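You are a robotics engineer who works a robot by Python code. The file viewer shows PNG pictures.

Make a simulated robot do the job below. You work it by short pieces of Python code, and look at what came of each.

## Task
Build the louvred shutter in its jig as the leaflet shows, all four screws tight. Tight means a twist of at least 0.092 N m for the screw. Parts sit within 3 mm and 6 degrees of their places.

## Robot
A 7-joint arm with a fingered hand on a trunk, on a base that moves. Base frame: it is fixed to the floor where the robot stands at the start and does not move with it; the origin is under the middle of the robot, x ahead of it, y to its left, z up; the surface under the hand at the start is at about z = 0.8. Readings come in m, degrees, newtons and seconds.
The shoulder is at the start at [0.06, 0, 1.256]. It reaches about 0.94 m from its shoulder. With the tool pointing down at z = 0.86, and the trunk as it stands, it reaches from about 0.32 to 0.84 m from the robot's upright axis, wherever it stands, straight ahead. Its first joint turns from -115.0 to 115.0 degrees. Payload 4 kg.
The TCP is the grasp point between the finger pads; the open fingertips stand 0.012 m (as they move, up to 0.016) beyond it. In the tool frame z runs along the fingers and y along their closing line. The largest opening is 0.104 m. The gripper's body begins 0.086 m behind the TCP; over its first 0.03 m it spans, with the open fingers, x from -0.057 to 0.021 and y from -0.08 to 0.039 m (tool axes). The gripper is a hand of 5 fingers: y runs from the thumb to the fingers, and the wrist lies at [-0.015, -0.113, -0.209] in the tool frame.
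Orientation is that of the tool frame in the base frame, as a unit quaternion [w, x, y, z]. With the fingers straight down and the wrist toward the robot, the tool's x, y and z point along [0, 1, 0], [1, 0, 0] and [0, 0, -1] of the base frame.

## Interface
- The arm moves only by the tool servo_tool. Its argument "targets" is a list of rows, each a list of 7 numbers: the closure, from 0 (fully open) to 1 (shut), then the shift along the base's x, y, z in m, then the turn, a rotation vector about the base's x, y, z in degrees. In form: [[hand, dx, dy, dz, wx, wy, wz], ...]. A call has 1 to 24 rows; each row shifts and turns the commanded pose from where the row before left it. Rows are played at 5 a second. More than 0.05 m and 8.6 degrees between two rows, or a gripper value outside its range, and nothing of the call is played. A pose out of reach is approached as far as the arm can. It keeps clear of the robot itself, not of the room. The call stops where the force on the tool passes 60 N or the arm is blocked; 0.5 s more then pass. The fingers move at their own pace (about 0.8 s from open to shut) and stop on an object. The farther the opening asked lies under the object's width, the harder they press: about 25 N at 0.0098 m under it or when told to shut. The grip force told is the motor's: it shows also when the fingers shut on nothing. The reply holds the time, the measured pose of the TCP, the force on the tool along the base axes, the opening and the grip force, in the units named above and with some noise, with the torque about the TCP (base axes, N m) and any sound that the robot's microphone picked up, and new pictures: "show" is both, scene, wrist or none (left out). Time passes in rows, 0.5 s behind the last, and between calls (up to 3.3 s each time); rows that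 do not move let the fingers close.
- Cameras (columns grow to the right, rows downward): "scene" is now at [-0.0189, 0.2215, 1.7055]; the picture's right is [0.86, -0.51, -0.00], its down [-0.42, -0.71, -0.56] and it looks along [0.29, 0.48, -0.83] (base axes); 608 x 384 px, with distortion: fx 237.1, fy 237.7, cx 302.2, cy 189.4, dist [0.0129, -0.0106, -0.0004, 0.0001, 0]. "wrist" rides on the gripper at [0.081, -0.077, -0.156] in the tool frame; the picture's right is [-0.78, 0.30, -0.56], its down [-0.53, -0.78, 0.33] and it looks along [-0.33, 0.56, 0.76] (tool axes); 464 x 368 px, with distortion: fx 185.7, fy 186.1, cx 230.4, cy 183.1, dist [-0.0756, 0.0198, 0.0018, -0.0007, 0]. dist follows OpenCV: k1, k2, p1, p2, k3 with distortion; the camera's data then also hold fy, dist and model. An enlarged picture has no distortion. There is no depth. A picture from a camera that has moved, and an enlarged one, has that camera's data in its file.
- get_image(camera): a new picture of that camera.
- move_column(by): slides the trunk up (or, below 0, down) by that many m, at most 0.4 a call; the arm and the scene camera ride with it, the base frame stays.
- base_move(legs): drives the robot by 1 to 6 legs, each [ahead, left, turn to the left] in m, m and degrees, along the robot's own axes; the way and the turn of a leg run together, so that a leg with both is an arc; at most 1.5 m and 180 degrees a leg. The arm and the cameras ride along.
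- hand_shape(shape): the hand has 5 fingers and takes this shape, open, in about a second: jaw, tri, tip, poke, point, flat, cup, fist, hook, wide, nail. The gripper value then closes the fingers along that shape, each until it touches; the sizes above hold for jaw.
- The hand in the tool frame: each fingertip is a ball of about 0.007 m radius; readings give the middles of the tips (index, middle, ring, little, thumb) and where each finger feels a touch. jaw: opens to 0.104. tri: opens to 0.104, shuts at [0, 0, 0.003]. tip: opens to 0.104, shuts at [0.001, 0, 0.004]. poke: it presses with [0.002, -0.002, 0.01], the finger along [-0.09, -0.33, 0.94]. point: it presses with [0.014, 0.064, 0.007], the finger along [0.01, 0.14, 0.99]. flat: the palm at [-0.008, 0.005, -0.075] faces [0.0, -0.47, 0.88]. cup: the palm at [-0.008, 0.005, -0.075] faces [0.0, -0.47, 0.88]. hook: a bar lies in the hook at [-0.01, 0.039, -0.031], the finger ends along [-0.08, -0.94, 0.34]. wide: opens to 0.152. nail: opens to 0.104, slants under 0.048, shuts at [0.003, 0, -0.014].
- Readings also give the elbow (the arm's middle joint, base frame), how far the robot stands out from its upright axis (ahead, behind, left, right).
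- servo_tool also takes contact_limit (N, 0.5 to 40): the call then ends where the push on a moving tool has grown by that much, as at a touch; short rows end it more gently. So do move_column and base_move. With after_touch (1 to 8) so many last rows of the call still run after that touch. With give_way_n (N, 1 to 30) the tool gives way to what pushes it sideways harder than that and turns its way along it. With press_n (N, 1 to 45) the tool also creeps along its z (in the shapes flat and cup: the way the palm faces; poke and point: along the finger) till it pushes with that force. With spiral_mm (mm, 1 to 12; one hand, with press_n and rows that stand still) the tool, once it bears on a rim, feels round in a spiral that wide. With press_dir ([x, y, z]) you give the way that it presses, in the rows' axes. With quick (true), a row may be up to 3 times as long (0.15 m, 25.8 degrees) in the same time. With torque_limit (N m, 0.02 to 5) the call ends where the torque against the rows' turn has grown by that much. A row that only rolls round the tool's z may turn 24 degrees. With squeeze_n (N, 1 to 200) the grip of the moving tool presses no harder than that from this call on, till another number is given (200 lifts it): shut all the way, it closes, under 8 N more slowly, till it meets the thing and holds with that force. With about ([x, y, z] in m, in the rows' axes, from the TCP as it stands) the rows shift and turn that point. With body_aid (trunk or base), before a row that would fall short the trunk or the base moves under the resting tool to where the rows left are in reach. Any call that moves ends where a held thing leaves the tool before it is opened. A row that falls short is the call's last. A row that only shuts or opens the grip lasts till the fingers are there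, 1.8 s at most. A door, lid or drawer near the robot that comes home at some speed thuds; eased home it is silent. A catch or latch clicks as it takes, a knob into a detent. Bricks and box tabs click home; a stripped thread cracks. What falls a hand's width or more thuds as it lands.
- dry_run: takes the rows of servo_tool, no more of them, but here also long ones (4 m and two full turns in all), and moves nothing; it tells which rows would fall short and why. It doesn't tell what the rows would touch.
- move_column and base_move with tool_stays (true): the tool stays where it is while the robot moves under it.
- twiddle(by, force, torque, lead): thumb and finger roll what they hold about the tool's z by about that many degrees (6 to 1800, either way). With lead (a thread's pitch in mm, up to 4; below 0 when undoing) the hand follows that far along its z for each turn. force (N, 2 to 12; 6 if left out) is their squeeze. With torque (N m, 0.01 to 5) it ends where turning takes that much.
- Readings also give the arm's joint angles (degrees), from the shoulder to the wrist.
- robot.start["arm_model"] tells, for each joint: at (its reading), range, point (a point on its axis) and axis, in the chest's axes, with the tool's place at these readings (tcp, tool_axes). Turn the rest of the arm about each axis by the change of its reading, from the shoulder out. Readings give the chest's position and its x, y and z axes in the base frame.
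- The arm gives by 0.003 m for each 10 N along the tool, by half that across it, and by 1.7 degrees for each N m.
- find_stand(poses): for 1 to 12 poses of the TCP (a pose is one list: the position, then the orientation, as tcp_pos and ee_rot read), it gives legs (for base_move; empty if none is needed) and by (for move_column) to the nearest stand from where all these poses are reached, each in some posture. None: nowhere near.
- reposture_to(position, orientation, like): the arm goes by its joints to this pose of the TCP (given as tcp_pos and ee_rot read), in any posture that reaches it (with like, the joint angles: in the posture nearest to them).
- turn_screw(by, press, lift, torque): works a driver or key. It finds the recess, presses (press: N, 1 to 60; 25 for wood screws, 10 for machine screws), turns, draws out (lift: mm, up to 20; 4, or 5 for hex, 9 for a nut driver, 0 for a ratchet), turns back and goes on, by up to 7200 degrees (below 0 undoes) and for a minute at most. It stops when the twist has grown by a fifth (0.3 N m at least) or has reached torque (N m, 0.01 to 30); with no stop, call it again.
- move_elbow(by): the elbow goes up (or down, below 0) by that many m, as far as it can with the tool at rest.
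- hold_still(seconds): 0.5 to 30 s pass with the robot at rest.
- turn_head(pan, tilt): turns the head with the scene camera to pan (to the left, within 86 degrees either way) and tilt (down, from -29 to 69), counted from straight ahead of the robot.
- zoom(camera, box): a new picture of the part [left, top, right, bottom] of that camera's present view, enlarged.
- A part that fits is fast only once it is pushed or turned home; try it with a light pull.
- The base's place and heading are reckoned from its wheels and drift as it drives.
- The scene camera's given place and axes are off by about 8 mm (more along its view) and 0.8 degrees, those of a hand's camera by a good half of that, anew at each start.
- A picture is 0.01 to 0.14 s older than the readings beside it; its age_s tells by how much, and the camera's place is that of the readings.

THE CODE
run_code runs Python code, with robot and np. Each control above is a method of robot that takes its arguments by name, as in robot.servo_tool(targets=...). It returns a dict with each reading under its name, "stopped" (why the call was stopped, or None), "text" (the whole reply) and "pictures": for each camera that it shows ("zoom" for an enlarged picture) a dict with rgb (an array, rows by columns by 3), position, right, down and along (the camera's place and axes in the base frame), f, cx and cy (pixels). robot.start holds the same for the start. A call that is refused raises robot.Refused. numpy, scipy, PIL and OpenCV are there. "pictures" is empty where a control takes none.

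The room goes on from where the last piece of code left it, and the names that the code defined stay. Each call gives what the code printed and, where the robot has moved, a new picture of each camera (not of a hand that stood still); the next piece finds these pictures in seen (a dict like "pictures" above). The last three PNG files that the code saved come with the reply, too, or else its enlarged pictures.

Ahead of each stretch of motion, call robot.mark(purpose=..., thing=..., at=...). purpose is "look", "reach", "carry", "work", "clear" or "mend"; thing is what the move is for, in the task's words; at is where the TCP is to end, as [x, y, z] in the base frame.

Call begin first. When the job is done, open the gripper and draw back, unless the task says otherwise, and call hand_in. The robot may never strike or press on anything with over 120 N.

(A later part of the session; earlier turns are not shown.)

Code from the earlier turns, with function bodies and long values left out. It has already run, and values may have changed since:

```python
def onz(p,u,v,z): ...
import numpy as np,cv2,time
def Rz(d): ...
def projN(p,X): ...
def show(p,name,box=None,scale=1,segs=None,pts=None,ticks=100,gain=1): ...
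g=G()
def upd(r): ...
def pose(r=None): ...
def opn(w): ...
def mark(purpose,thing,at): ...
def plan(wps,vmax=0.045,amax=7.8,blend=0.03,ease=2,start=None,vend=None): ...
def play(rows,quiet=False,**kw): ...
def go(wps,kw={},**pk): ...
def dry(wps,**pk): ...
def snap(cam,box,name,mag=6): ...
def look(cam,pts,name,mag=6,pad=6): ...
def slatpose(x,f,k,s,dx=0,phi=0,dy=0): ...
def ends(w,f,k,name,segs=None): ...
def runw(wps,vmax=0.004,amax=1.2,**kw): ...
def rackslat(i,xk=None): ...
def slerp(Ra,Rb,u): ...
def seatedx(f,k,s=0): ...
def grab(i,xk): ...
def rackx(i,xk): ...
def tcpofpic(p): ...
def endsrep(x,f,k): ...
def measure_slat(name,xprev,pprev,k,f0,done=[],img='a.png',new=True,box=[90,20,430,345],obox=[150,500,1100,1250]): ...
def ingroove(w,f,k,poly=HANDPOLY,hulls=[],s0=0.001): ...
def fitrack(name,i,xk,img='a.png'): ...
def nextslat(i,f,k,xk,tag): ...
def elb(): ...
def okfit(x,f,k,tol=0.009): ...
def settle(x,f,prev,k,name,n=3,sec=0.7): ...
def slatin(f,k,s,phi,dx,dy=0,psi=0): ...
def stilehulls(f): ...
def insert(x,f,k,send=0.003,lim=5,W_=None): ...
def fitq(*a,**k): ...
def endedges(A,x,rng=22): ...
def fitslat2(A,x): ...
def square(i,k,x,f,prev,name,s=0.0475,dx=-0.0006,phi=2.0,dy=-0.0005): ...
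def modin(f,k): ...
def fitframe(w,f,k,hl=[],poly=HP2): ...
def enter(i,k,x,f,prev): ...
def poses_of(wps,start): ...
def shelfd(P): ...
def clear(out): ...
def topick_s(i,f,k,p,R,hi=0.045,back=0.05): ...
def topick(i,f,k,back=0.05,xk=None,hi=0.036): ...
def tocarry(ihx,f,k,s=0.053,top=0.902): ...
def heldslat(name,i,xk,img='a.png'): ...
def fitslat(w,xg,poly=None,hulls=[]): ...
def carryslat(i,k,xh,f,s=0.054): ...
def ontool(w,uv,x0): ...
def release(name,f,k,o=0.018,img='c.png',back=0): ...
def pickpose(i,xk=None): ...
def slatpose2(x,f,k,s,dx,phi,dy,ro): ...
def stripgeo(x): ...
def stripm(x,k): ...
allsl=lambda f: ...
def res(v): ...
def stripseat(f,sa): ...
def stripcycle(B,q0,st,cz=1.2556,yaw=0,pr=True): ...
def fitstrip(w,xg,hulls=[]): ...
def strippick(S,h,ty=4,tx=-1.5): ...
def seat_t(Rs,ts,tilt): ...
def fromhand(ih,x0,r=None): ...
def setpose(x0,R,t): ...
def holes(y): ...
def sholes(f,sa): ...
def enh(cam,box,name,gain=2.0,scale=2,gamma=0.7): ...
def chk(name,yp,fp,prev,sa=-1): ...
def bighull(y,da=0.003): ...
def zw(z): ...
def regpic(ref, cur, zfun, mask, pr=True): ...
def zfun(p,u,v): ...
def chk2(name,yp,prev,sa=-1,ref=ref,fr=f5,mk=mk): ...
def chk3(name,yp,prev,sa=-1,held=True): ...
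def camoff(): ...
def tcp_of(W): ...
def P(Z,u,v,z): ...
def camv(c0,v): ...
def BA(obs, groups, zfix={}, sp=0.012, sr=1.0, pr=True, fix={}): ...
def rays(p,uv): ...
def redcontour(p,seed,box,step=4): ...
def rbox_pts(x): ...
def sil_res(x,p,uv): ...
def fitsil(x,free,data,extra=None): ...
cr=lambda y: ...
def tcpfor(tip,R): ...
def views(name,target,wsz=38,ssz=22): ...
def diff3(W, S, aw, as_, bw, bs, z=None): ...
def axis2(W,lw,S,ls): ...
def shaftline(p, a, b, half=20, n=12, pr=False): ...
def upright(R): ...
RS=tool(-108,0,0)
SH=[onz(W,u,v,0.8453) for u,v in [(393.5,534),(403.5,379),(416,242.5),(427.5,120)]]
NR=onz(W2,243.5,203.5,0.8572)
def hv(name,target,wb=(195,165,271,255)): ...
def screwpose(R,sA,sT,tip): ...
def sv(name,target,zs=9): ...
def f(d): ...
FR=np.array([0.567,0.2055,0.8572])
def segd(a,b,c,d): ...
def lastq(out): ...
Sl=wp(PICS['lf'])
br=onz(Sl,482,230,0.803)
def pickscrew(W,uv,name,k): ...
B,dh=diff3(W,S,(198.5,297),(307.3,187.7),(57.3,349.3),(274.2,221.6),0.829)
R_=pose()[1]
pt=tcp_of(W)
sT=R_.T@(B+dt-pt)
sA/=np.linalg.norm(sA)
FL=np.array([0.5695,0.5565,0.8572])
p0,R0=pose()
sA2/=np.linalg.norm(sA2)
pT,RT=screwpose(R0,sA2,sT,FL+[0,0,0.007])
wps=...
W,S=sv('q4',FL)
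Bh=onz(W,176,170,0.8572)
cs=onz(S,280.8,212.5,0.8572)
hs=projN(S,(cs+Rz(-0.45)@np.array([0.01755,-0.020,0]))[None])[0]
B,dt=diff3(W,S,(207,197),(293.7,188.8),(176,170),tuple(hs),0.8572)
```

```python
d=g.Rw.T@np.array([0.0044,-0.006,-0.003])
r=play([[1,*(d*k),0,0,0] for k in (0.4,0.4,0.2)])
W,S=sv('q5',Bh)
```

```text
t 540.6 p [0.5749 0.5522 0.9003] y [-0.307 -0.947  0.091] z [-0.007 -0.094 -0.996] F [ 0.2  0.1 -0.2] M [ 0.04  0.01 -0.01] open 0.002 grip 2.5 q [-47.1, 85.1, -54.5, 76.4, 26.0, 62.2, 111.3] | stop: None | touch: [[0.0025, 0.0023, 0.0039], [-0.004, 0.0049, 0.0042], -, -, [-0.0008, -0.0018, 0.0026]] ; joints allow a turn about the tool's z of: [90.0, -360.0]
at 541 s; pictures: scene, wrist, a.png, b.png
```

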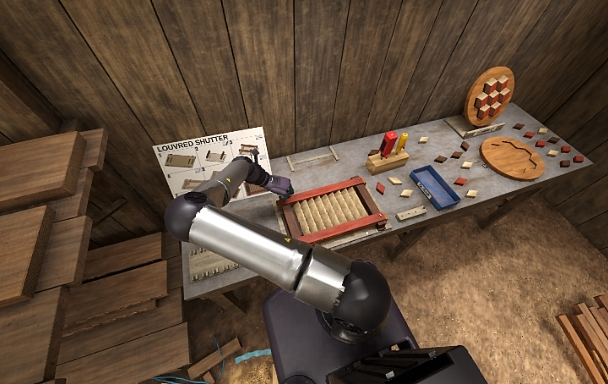

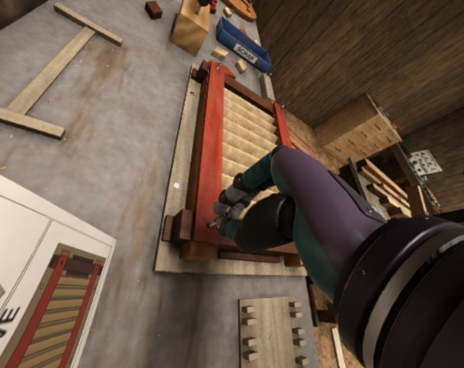

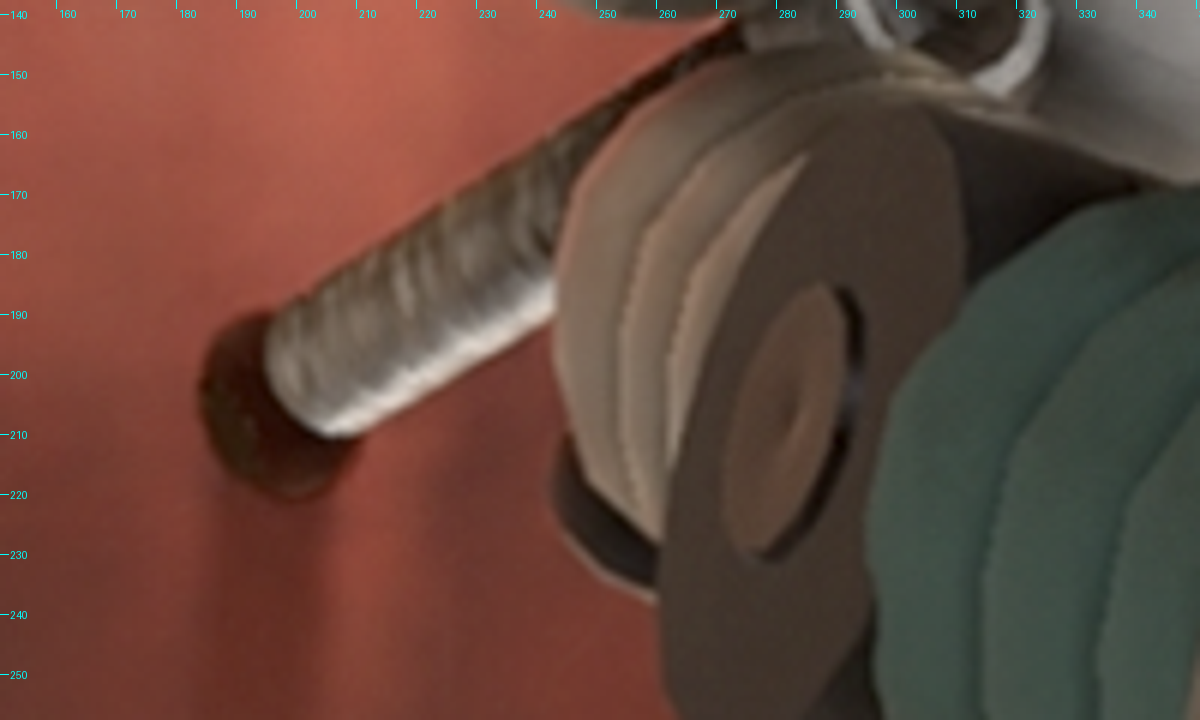

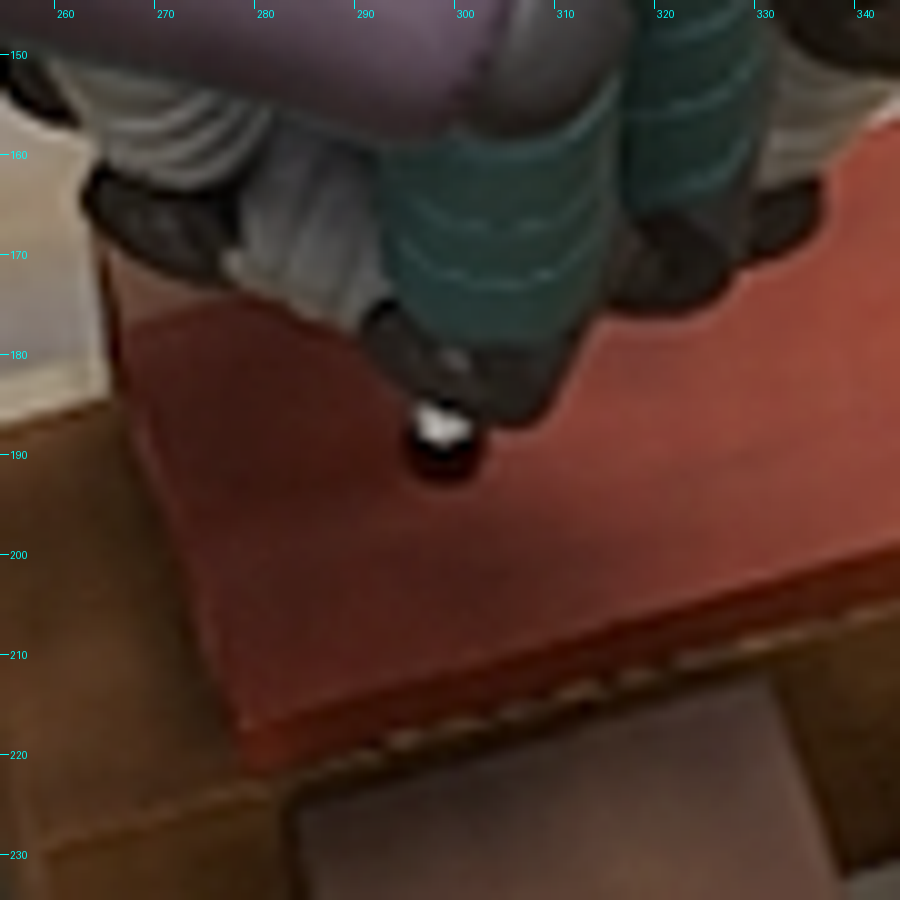

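```python
B,dt=diff3(W,S,(206.7,197.5),(299,186.3),(198,205),(299,189.3),0.8572)
d=g.Rw.T@np.array([-dt[0],-dt[1],-(dt[2]-0.0012)])
r=play([[1,*(d*k),0,0,0] for k in (0.6,0.4)])
W,S=sv('q6',B)
```

```text
target [0.573  0.5532 0.8572] d mm [ 0.1 -0.5  3.8] res [ 0.   0.1  0.3 -0.2]
t 541.4 p [0.576  0.5531 0.8966] y [-0.307 -0.947  0.091] z [-0.007 -0.094 -0.996] F [-0.1  0.9 -0.8] M [0.02 0.01 0.  ] open 0.002 grip 2.1 q [-47.0, 85.4, -54.4, 76.1, 26.1, 62.1, 111.5] | stop: None | touch: [[0.0037, 0.0027, 0.0037], [-0.0042, 0.0052, 0.0041], -, -, [-0.0001, -0.0024, 0.0027]] ; joints allow a turn about the tool's z of: [90.0, -360.0]
at 541 s; pictures: scene, wrist, a.png, b.png
```

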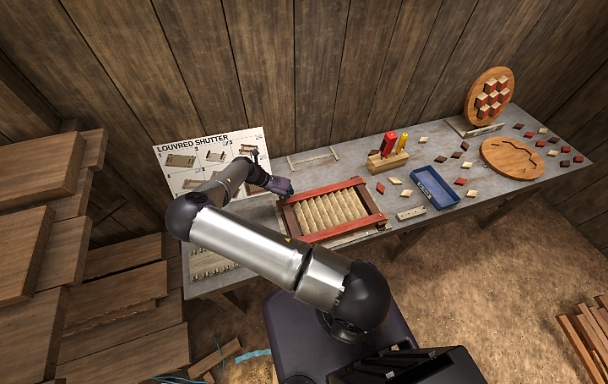

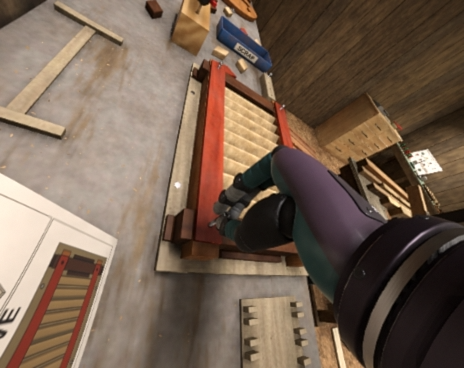

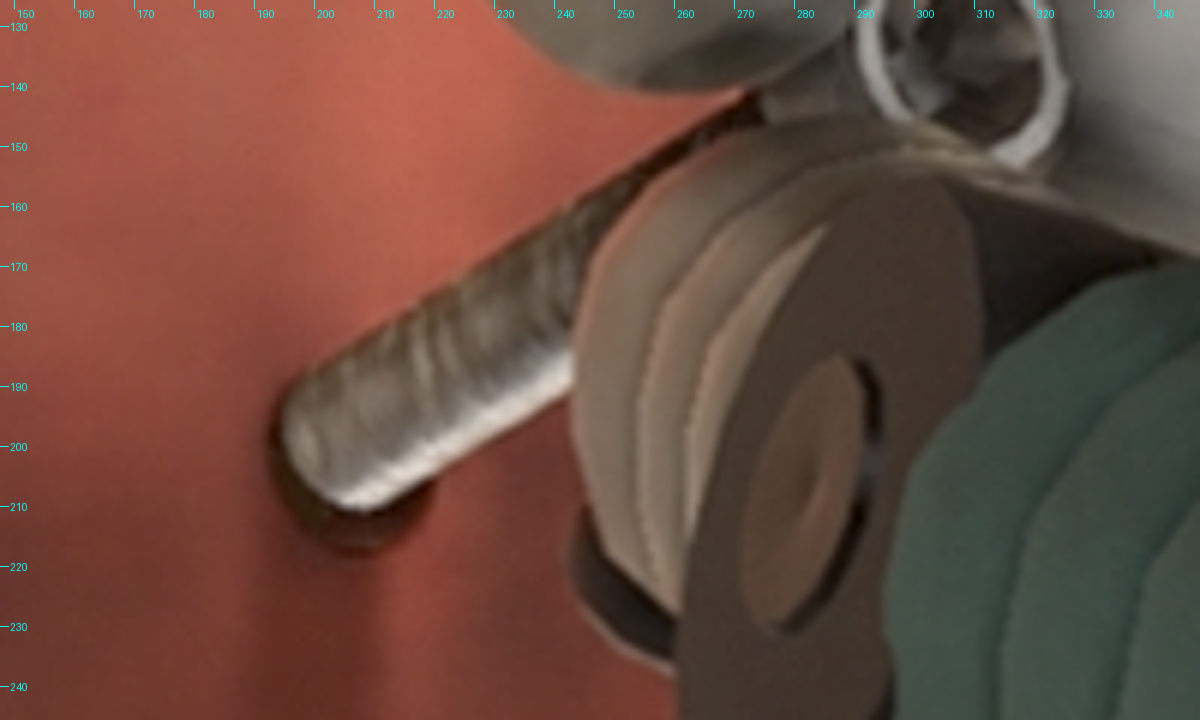

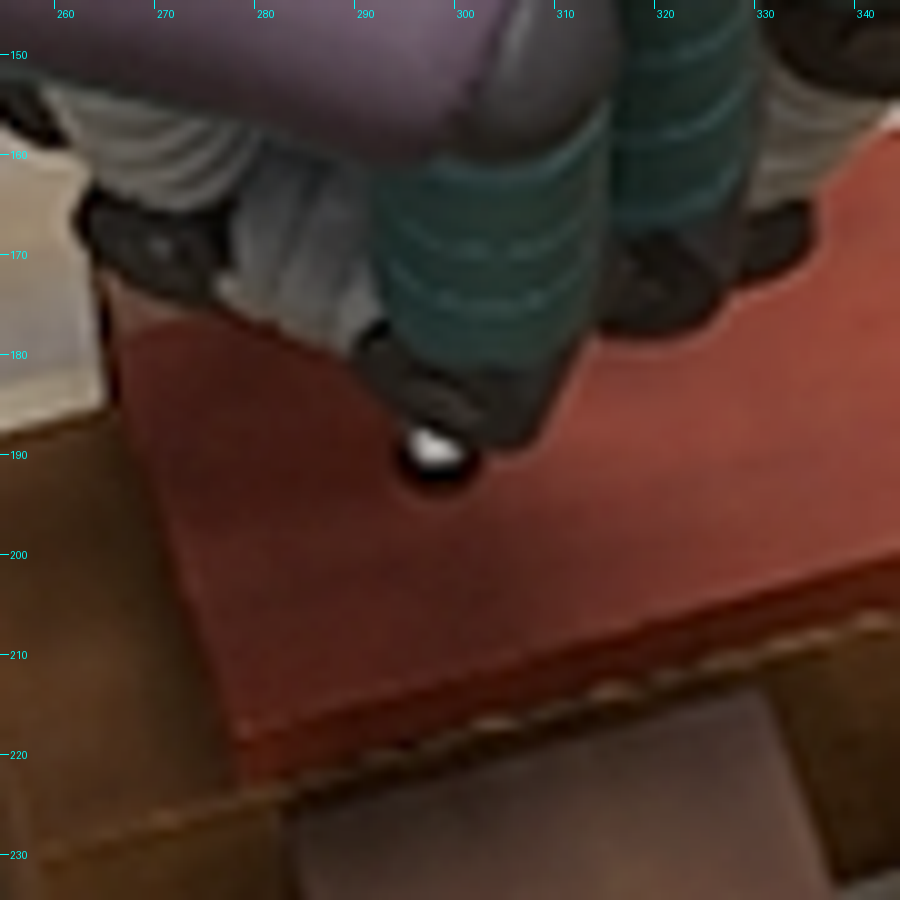

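```python
B,dt=diff3(W,S,(206.5,197.5),(298.1,188.3),(206.3,202),(298.3,190.2),0.8572)
c=np.array([-dt[0],-dt[1],0])
ds=[c+[0,0,-0.0005],np.array([0,0,-0.002]),np.array([0,0,-0.002]),np.array([-0.0002,0,-0.002]),np.array([-0.0002,0,-0.002]),np.array([0,0,-0.0025])]
r=play([[1,*(g.Rw.T@x),0,0,0] for x in ds],contact_limit=1.5)
W,S=sv('q7',B)
```

```text
target [0.5712 0.5539 0.8572] d mm [ 0.8 -0.4  1.4] res [ 0.   0.1  0.3 -0.2]
t 543.0 p [0.5734 0.5533 0.886 ] y [-0.307 -0.947  0.091] z [-0.007 -0.094 -0.996] F [ 0.9  0.  -0.3] M [-0.02 -0.01 -0.02] open 0.0006 grip 2.8 q [-46.7, 86.6, -53.8, 75.4, 26.4, 61.6, 112.2] | stop: None | touch: [[0.0041, 0.0029, 0.0038], [-0.0034, 0.0051, 0.0037], -, -, [-0.0005, -0.0019, 0.004]] ; joints allow a turn about the tool's z of: [80.0, -360.0]
at 543 s; pictures: scene, wrist, a.png, b.png
```

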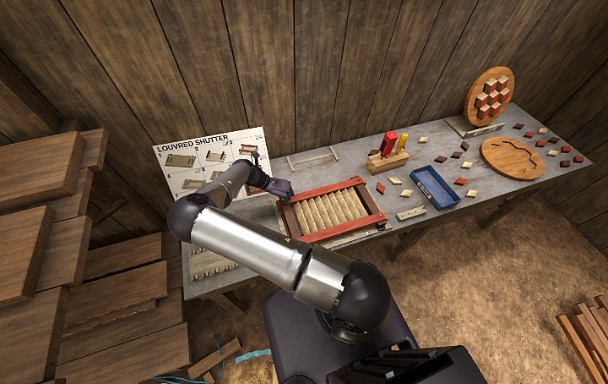

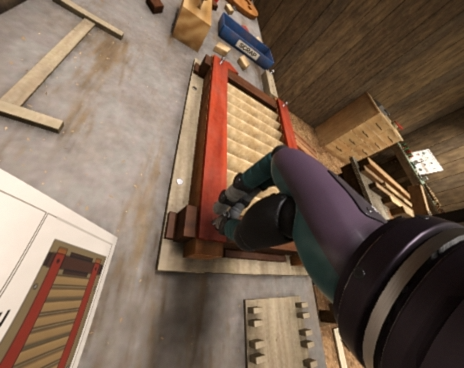

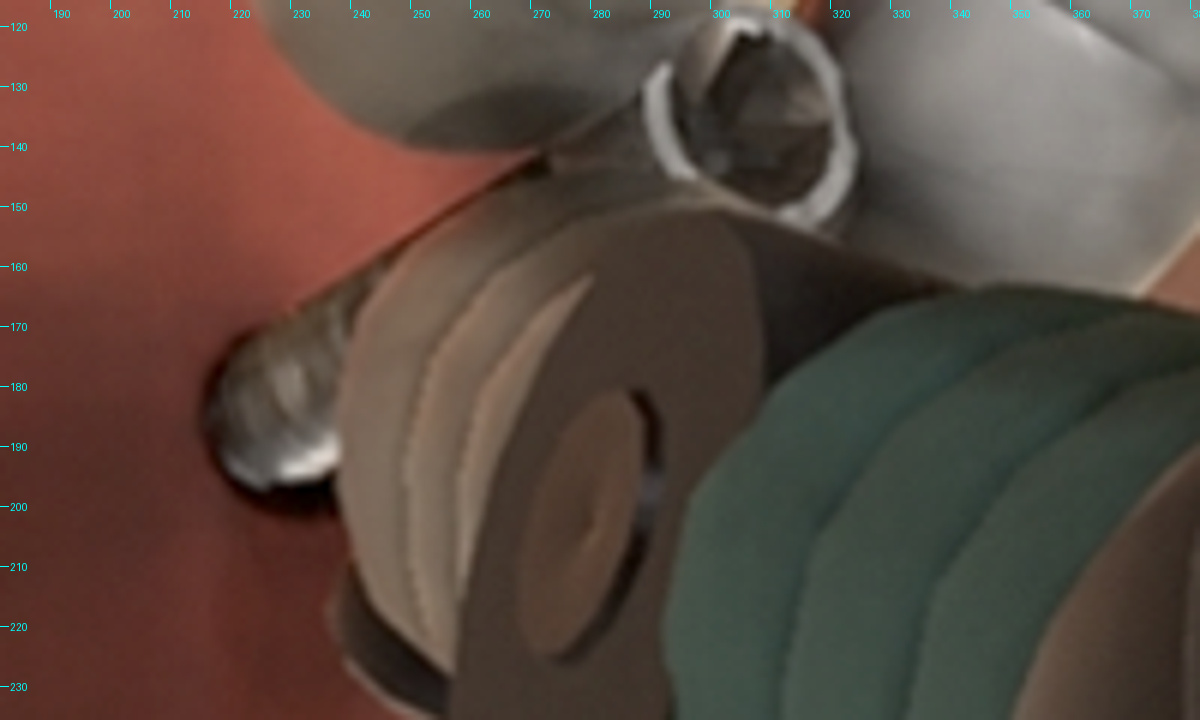

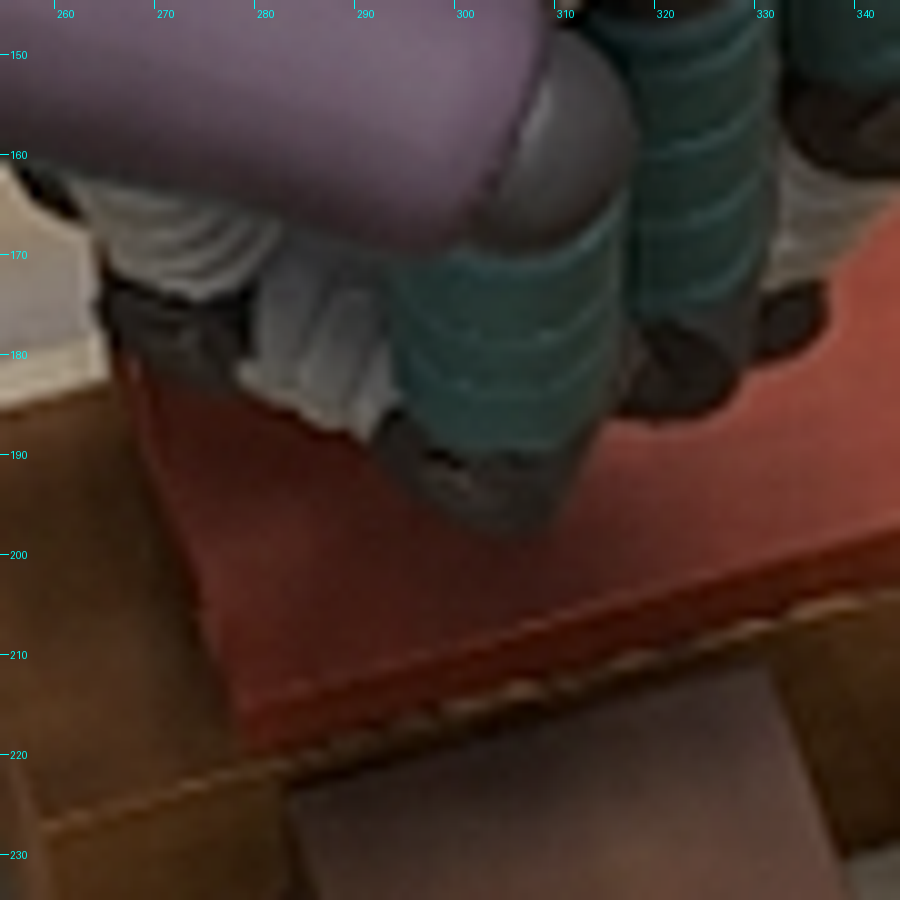

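```python
r=play([[1,*(g.Rw.T@np.array([0,0.0001,-0.0042])),0,0,0]]*3,contact_limit=1.5)
mark('clear','screw',pose()[0]+[0,0,0.03])
g.grip=opn(0.016)
r=play([[g.grip,0,0,0,0,0,0]])
W,S=sv('q8',B)
show(W,'a.png',scale=2.2,gain=1.5,ticks=20)
```

```text
t 544.1 p [0.574  0.555  0.8727] y [-0.307 -0.947  0.091] z [-0.007 -0.094 -0.996] F [-0.4 -0.  -0.3] M [ 0.01 -0.02  0.03] open 0.0007 grip 2.7 q [-46.4, 88.0, -53.1, 74.4, 26.7, 61.1, 113.0] | stop: None | touch: [[0.0031, 0.0035, 0.0047], [-0.0049, 0.0053, 0.0041], -, -, [-0.0005, -0.0025, 0.0025]] ; joints allow a turn about the tool's z of: [80.0, -360.0]
t 545.4 p [0.5741 0.5546 0.8728] y [-0.307 -0.947  0.091] z [-0.007 -0.094 -0.996] F [-0.5  0.1 -0.4] M [-0.    0.04  0.03] open 0.0174 grip 0.0 q [-46.4, 88.0, -53.1, 74.4, 26.7, 61.1, 113.0] | stop: None | mean force: [-0.08, 0.01, 0.14] ; joints allow a turn about the tool's z of: [80.0, -360.0]
at 545 s; pictures: scene, wrist, b.png, a.png
```

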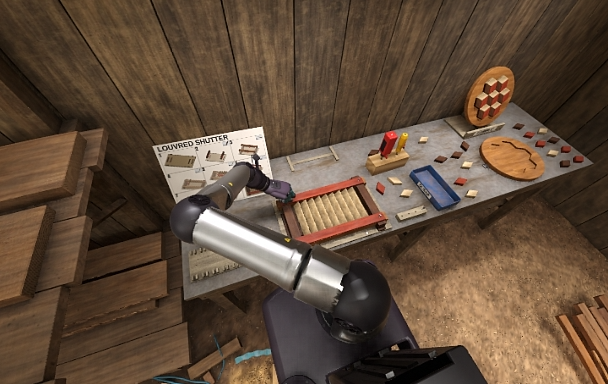

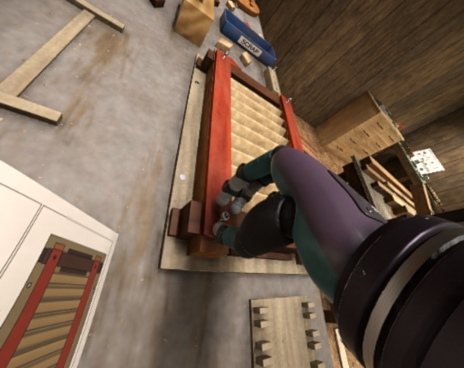

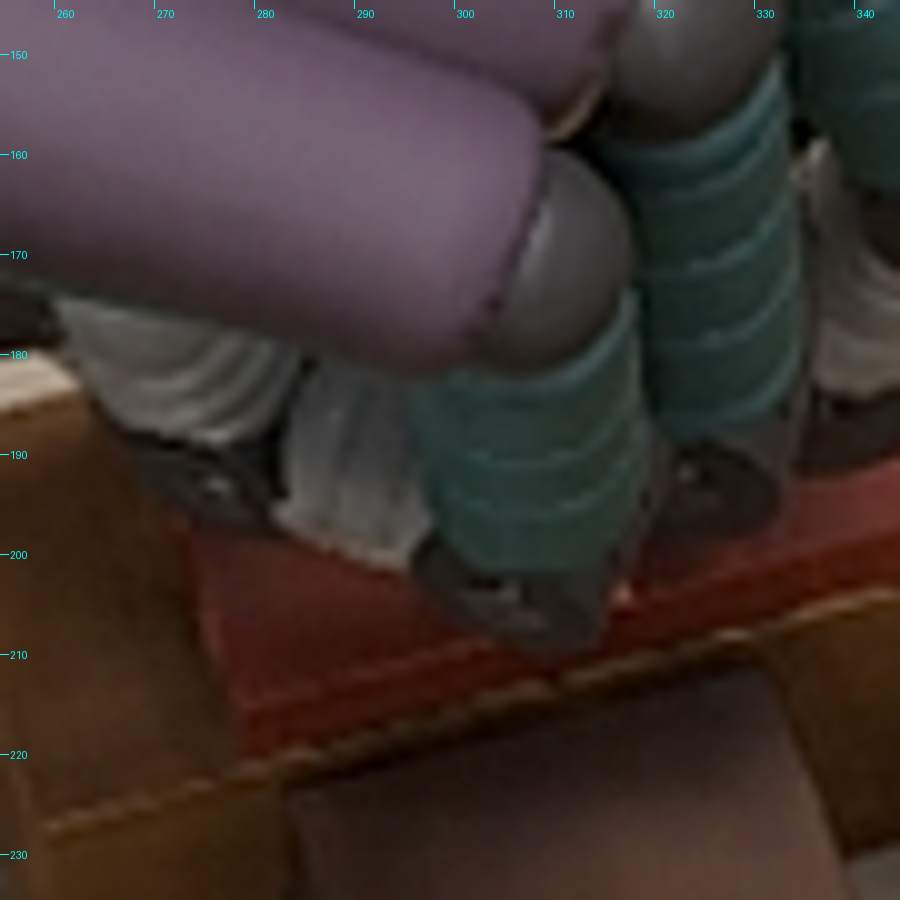

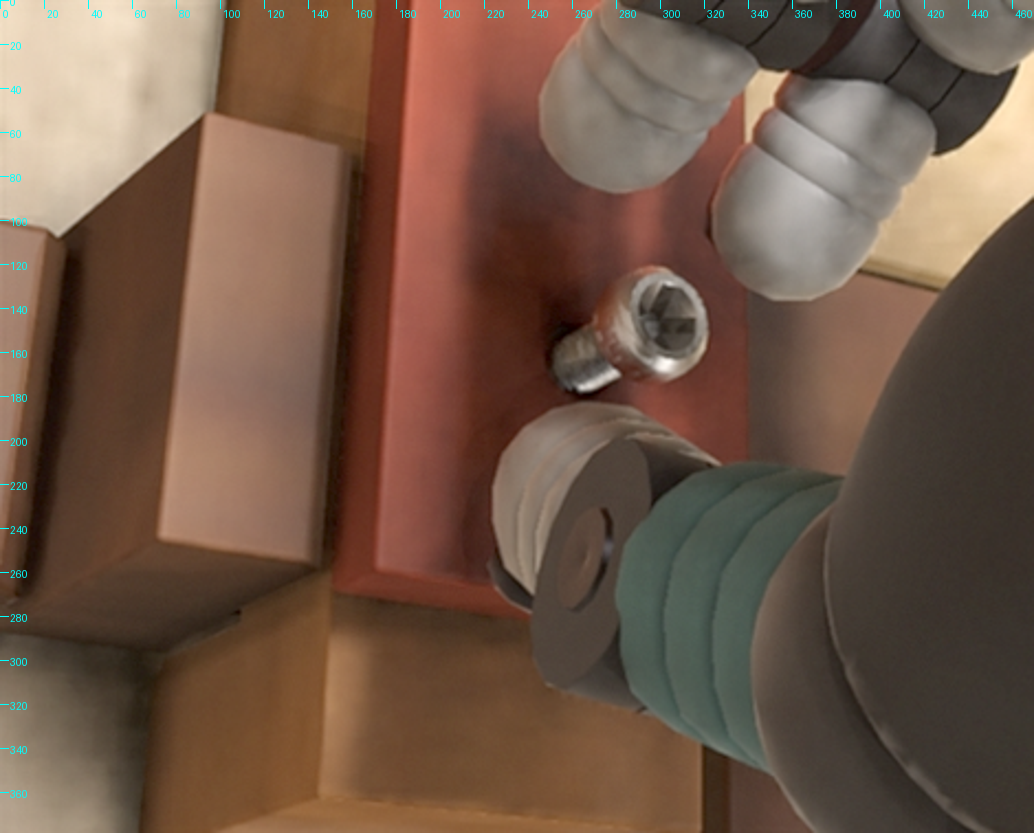

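```python
p0,R0=pose()
pH=np.array([0.3545,-0.0045,0.863])
mark('reach','screw',[0.354,-0.005,0.846])
wps=[(p0+[0,0,0.014],R0),(p0+[-0.015,-0.035,0.03],slerp(R0,RS,0.1)),(np.array([0.44,0.2,0.91]),slerp(R0,RS,0.7)),(pH+[0.008,0.022,0.018],RS),(pH,RS)]
r=go(wps,vmax=0.042,blend=0.008,ease=2)
W,S=hv('r1',SH[3])
show(W,'a.png',scale=2,gain=1.2,ticks=20)
```

```text
t 550.2 p [ 0.353  -0.0039  0.8626] y [-0.311 -0.95  -0.006] z [ 0.008  0.003 -1.   ] F [-0.4 -0.4  0.3] M [-0.01 -0.03  0.  ] open 0.0167 grip 0.1 q [31.9, 80.2, -39.9, 76.6, 19.1, 13.8, 55.0] | stop: None | joints allow a turn about the tool's z of: [80.0, -160.0]
at 550 s; pictures: scene, wrist, a.png
```

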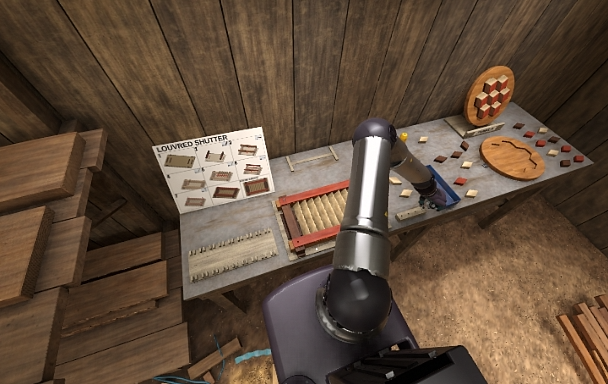

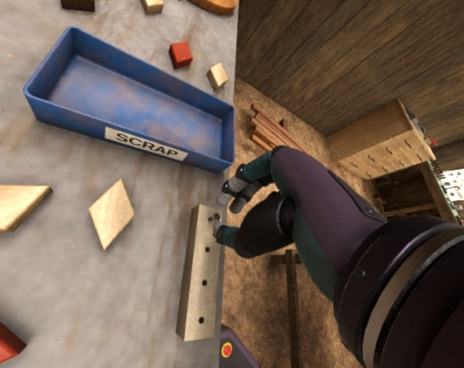

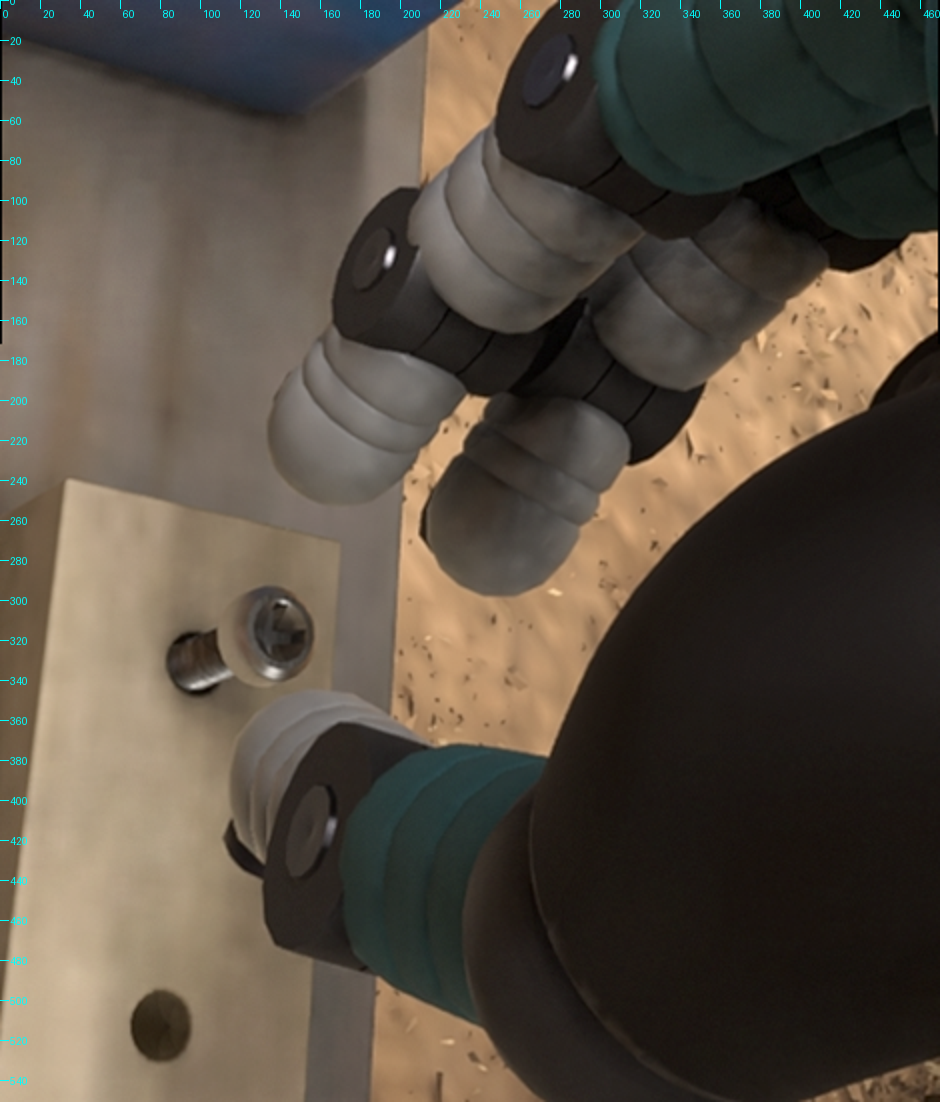

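```python
if pickscrew(W,(141,316),'r2',3)==3:
    mark('carry','screw',[0.377,0.557,0.885])
    r=play([[1,0,0,z,0,0,0] for z in (0.003,0.006,0.008,0.008,0.006,0.003)])
    W,S=hv('r3',SH[3]+[0,0,0.012])
    show(W,'a.png',box=[30,260,230,400],scale=6,gain=1.3,ticks=10);show(S,'b.png',box=[260,160,330,235],scale=12,gain=1.2,ticks=10)
```

```text
[0.0001 0.0017 0.0184]
t 551.5 p [ 0.355  -0.0055  0.8456] y [-0.311 -0.95  -0.006] z [ 0.006  0.004 -1.   ] F [ 0.6 -0.5  0.4] M [ 0.03  0.02 -0.01] open 0.0167 grip 0.1 q [32.2, 83.0, -40.0, 74.2, 19.6, 13.8, 56.0] | stop: None | joints allow a turn about the tool's z of: [80.0, -150.0]
t 552.7 p [ 0.3551 -0.0054  0.8457] y [-0.311 -0.95  -0.006] z [ 0.006  0.004 -1.   ] F [0.3 0.3 0. ] M [ 0.   -0.02 -0.02] open 0.0 grip 2.5 q [32.2, 83.0, -40.0, 74.2, 19.6, 13.8, 56.0] | stop: None | mean force: [-0.05, 0.1, 0.51] ; touch: [[0.0031, -0.0002, 0.0028], [-0.0047, 0.0045, 0.0046], -, -, [-0.0007, -0.0037, 0.0049]] ; joints allow a turn about the tool's z of: [80.0, -150.0]
contacts 3
t 554.4 p [ 0.3554 -0.007   0.8807] y [-0.311 -0.95  -0.006] z [ 0.006  0.004 -1.   ] F [ 0.  -1.1  0.2] M [0.01 0.02 0.01] open 0.0 grip 2.6 q [31.8, 78.3, -40.2, 76.9, 18.7, 15.1, 54.2] | stop: None | touch: [[0.0032, -0.0003, 0.0027], [-0.0055, 0.0043, 0.0041], -, -, [-0.0007, -0.0027, 0.0043]] ; joints allow a turn about the tool's z of: [80.0, -160.0]
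at 554 s; pictures: scene, wrist, a.png, b.png
```

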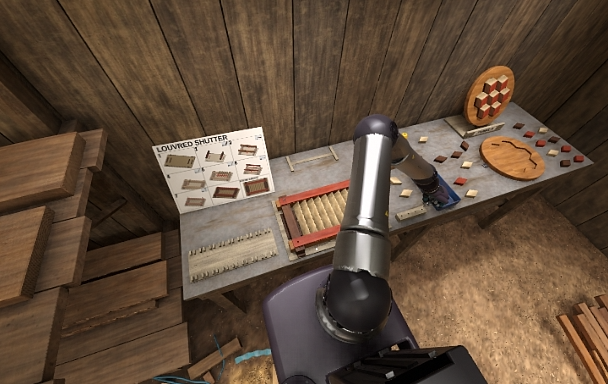

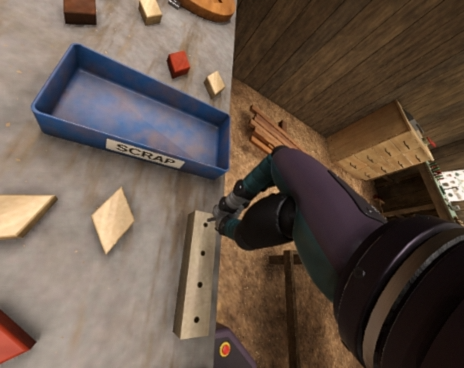

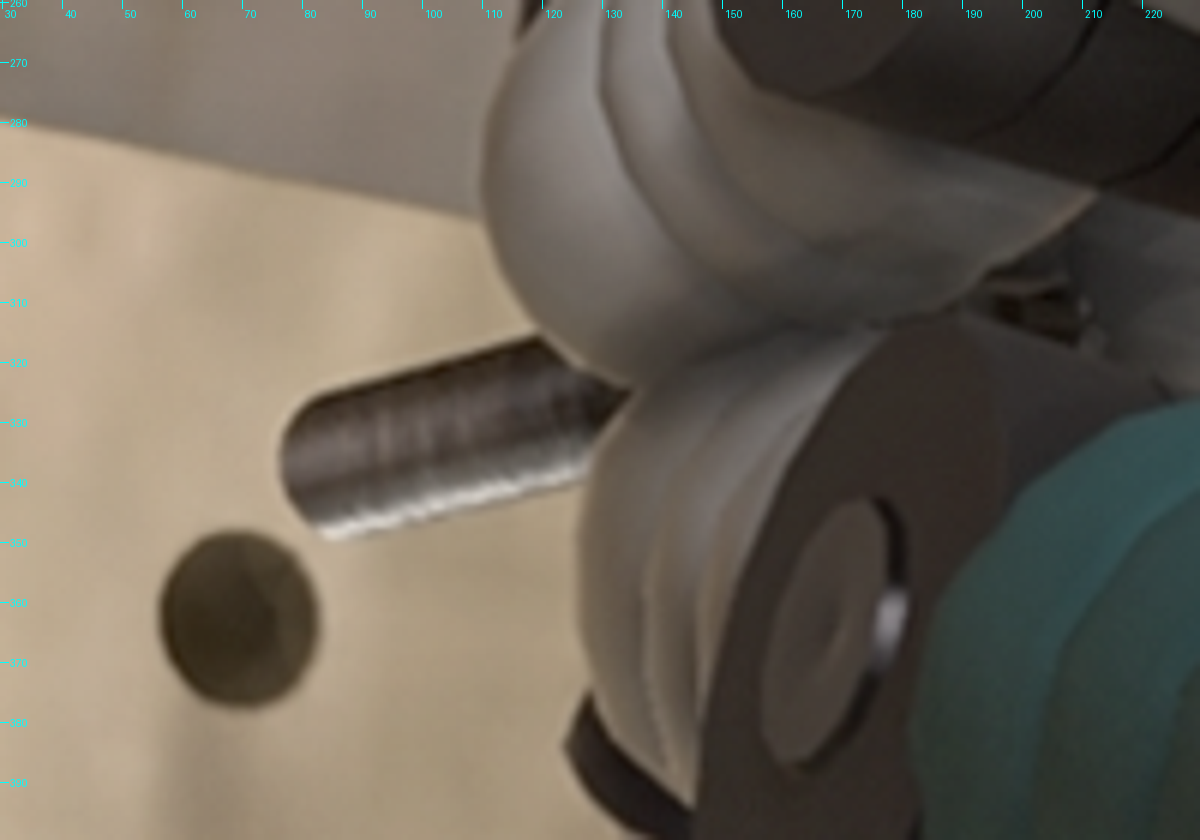

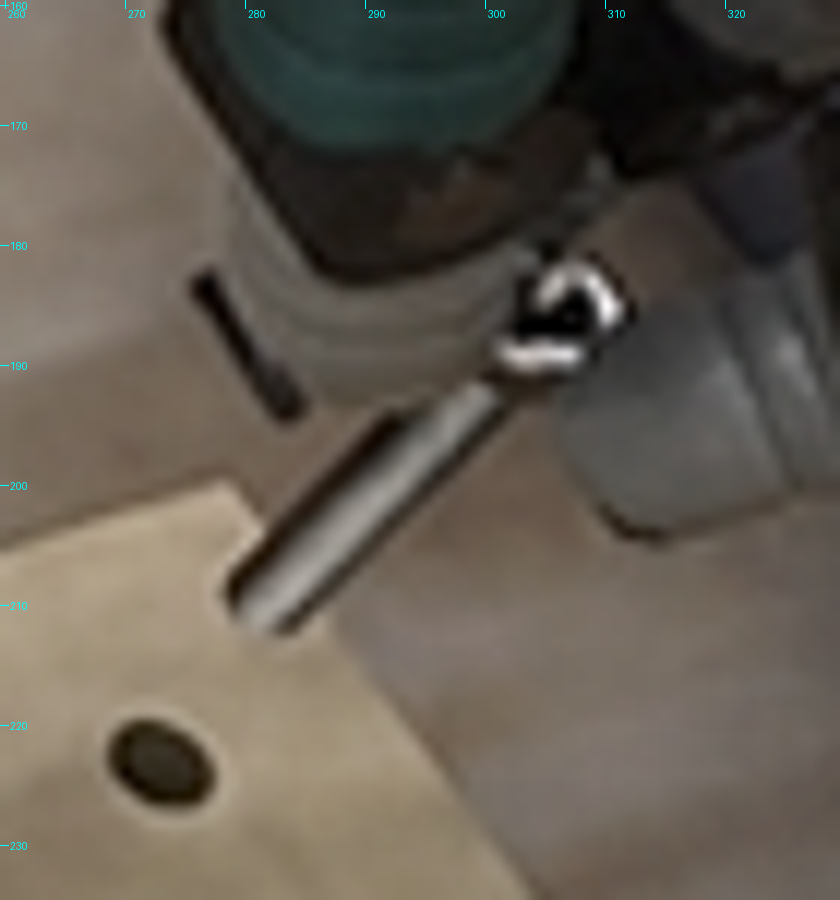

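```python
import inspect
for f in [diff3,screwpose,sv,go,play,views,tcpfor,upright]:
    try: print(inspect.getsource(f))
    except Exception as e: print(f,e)
print(pose())
print(NR,FR,FL)
```

```text
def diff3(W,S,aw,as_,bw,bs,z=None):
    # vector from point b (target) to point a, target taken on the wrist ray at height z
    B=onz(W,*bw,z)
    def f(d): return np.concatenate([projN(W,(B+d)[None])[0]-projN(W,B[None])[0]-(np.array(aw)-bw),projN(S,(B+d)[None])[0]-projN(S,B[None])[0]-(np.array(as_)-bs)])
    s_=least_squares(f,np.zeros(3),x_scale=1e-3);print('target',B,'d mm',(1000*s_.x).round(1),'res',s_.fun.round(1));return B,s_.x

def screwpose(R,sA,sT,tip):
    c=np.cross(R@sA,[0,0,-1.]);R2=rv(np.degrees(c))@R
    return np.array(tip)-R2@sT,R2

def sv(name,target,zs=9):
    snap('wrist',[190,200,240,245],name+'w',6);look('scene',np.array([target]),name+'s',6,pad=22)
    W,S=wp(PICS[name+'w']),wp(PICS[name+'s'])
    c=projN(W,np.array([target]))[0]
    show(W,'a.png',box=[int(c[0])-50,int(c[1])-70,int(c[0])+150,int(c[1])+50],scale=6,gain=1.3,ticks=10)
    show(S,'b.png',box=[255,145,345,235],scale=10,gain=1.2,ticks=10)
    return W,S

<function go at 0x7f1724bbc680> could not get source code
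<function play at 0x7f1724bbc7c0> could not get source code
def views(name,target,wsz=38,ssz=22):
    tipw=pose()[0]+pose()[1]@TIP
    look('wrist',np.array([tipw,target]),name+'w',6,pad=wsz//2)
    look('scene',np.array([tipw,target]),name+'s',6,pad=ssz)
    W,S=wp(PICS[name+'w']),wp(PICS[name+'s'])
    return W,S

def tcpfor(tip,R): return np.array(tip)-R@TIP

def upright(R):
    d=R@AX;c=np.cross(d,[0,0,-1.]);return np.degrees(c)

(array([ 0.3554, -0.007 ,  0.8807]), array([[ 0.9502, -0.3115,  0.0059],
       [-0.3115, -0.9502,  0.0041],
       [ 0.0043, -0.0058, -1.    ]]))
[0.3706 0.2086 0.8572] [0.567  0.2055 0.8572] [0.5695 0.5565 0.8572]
at 554 s; pictures: none, as the robot has not moved
```

```python
p_,R_=pose()
B,dt=diff3(W,S,(88,336.5),(281.5,209.6),(69.7,362.7),(273,223.2),0.829)
B,dh=diff3(W,S,(196,306),(306.3,185.5),(69.7,362.7),(273,223.2),0.829)
sT=R_.T@(B+dt-tcp_of(W)); ax=dt-dh; print(np.linalg.norm(ax)); sA=R_.T@(ax/np.linalg.norm(ax)); print(sT,sA)
show(W,'a.png',scale=2,gain=1.3,ticks=20); show(S,'b.png',scale=2,ticks=20)
import types
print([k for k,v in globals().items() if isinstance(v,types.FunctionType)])
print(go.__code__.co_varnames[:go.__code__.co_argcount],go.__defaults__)
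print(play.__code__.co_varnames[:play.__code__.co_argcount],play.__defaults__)
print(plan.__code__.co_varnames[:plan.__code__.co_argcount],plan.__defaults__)
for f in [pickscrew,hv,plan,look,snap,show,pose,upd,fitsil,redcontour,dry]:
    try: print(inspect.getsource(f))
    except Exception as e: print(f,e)
```

```text
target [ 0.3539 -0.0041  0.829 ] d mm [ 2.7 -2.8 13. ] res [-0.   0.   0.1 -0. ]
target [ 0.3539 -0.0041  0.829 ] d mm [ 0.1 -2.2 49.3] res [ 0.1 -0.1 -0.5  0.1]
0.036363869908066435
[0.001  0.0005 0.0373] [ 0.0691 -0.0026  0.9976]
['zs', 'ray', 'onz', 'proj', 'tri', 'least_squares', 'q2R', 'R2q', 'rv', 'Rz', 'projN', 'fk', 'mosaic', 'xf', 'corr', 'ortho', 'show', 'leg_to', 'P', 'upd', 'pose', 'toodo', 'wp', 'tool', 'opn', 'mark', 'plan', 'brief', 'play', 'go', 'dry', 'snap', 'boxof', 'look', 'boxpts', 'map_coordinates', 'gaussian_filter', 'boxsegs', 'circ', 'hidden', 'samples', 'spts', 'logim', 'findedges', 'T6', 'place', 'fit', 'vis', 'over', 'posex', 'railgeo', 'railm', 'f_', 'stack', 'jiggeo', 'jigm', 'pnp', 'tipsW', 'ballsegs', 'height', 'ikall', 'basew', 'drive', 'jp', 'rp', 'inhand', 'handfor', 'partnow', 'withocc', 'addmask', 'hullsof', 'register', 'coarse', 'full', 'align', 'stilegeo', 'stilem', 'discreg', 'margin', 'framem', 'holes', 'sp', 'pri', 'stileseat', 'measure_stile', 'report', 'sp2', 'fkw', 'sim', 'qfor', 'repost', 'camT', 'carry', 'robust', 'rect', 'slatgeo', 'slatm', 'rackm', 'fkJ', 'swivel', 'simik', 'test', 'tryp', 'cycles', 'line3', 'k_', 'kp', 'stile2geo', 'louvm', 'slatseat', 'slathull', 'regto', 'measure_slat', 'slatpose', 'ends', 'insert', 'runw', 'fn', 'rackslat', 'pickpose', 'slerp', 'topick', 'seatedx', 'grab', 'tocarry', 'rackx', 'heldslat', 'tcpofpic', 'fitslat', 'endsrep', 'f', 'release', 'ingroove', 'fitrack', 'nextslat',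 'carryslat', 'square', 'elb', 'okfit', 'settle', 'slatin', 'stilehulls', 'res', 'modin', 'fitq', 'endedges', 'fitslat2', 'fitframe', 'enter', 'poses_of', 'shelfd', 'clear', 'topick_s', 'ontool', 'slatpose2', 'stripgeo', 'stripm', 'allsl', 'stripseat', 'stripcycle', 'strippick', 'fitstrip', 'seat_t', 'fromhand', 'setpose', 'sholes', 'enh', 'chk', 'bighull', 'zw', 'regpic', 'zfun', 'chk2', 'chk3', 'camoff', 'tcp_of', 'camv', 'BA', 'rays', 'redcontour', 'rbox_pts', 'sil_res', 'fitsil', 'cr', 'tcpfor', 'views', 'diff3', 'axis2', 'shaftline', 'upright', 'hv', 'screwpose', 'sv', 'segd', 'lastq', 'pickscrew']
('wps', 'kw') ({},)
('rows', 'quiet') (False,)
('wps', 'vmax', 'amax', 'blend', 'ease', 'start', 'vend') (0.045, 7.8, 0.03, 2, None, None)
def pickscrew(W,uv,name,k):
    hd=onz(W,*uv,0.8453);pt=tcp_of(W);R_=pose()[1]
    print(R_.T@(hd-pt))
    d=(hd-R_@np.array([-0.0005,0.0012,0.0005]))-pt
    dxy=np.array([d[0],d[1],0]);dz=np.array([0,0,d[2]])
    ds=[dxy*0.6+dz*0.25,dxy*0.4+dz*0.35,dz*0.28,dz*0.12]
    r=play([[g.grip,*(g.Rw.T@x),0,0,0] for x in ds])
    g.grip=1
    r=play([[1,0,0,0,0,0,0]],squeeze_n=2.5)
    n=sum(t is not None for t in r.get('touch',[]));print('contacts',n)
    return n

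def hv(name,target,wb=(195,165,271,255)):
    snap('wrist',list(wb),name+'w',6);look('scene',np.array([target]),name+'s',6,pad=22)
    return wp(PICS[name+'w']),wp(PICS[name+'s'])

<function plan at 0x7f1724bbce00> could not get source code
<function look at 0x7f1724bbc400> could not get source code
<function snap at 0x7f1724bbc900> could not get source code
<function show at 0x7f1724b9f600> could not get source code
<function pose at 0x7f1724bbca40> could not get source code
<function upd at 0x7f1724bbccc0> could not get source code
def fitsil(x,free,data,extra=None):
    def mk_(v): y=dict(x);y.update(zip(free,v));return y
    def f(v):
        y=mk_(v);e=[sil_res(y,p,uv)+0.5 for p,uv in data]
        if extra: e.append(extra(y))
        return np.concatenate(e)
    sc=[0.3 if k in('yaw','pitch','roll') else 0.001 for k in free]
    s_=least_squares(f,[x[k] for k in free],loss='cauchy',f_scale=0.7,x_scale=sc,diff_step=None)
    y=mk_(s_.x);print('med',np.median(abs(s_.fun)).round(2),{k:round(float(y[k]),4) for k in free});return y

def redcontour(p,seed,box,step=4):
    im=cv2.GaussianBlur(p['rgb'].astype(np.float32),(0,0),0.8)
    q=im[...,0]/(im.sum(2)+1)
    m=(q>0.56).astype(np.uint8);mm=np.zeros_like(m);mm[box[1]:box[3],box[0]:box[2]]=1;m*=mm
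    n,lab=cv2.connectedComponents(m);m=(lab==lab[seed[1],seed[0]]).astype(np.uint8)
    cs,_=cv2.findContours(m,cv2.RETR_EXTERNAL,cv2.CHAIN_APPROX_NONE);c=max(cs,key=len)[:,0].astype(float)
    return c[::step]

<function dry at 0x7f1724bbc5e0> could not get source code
at 554 s; pictures: a.png, b.png
```

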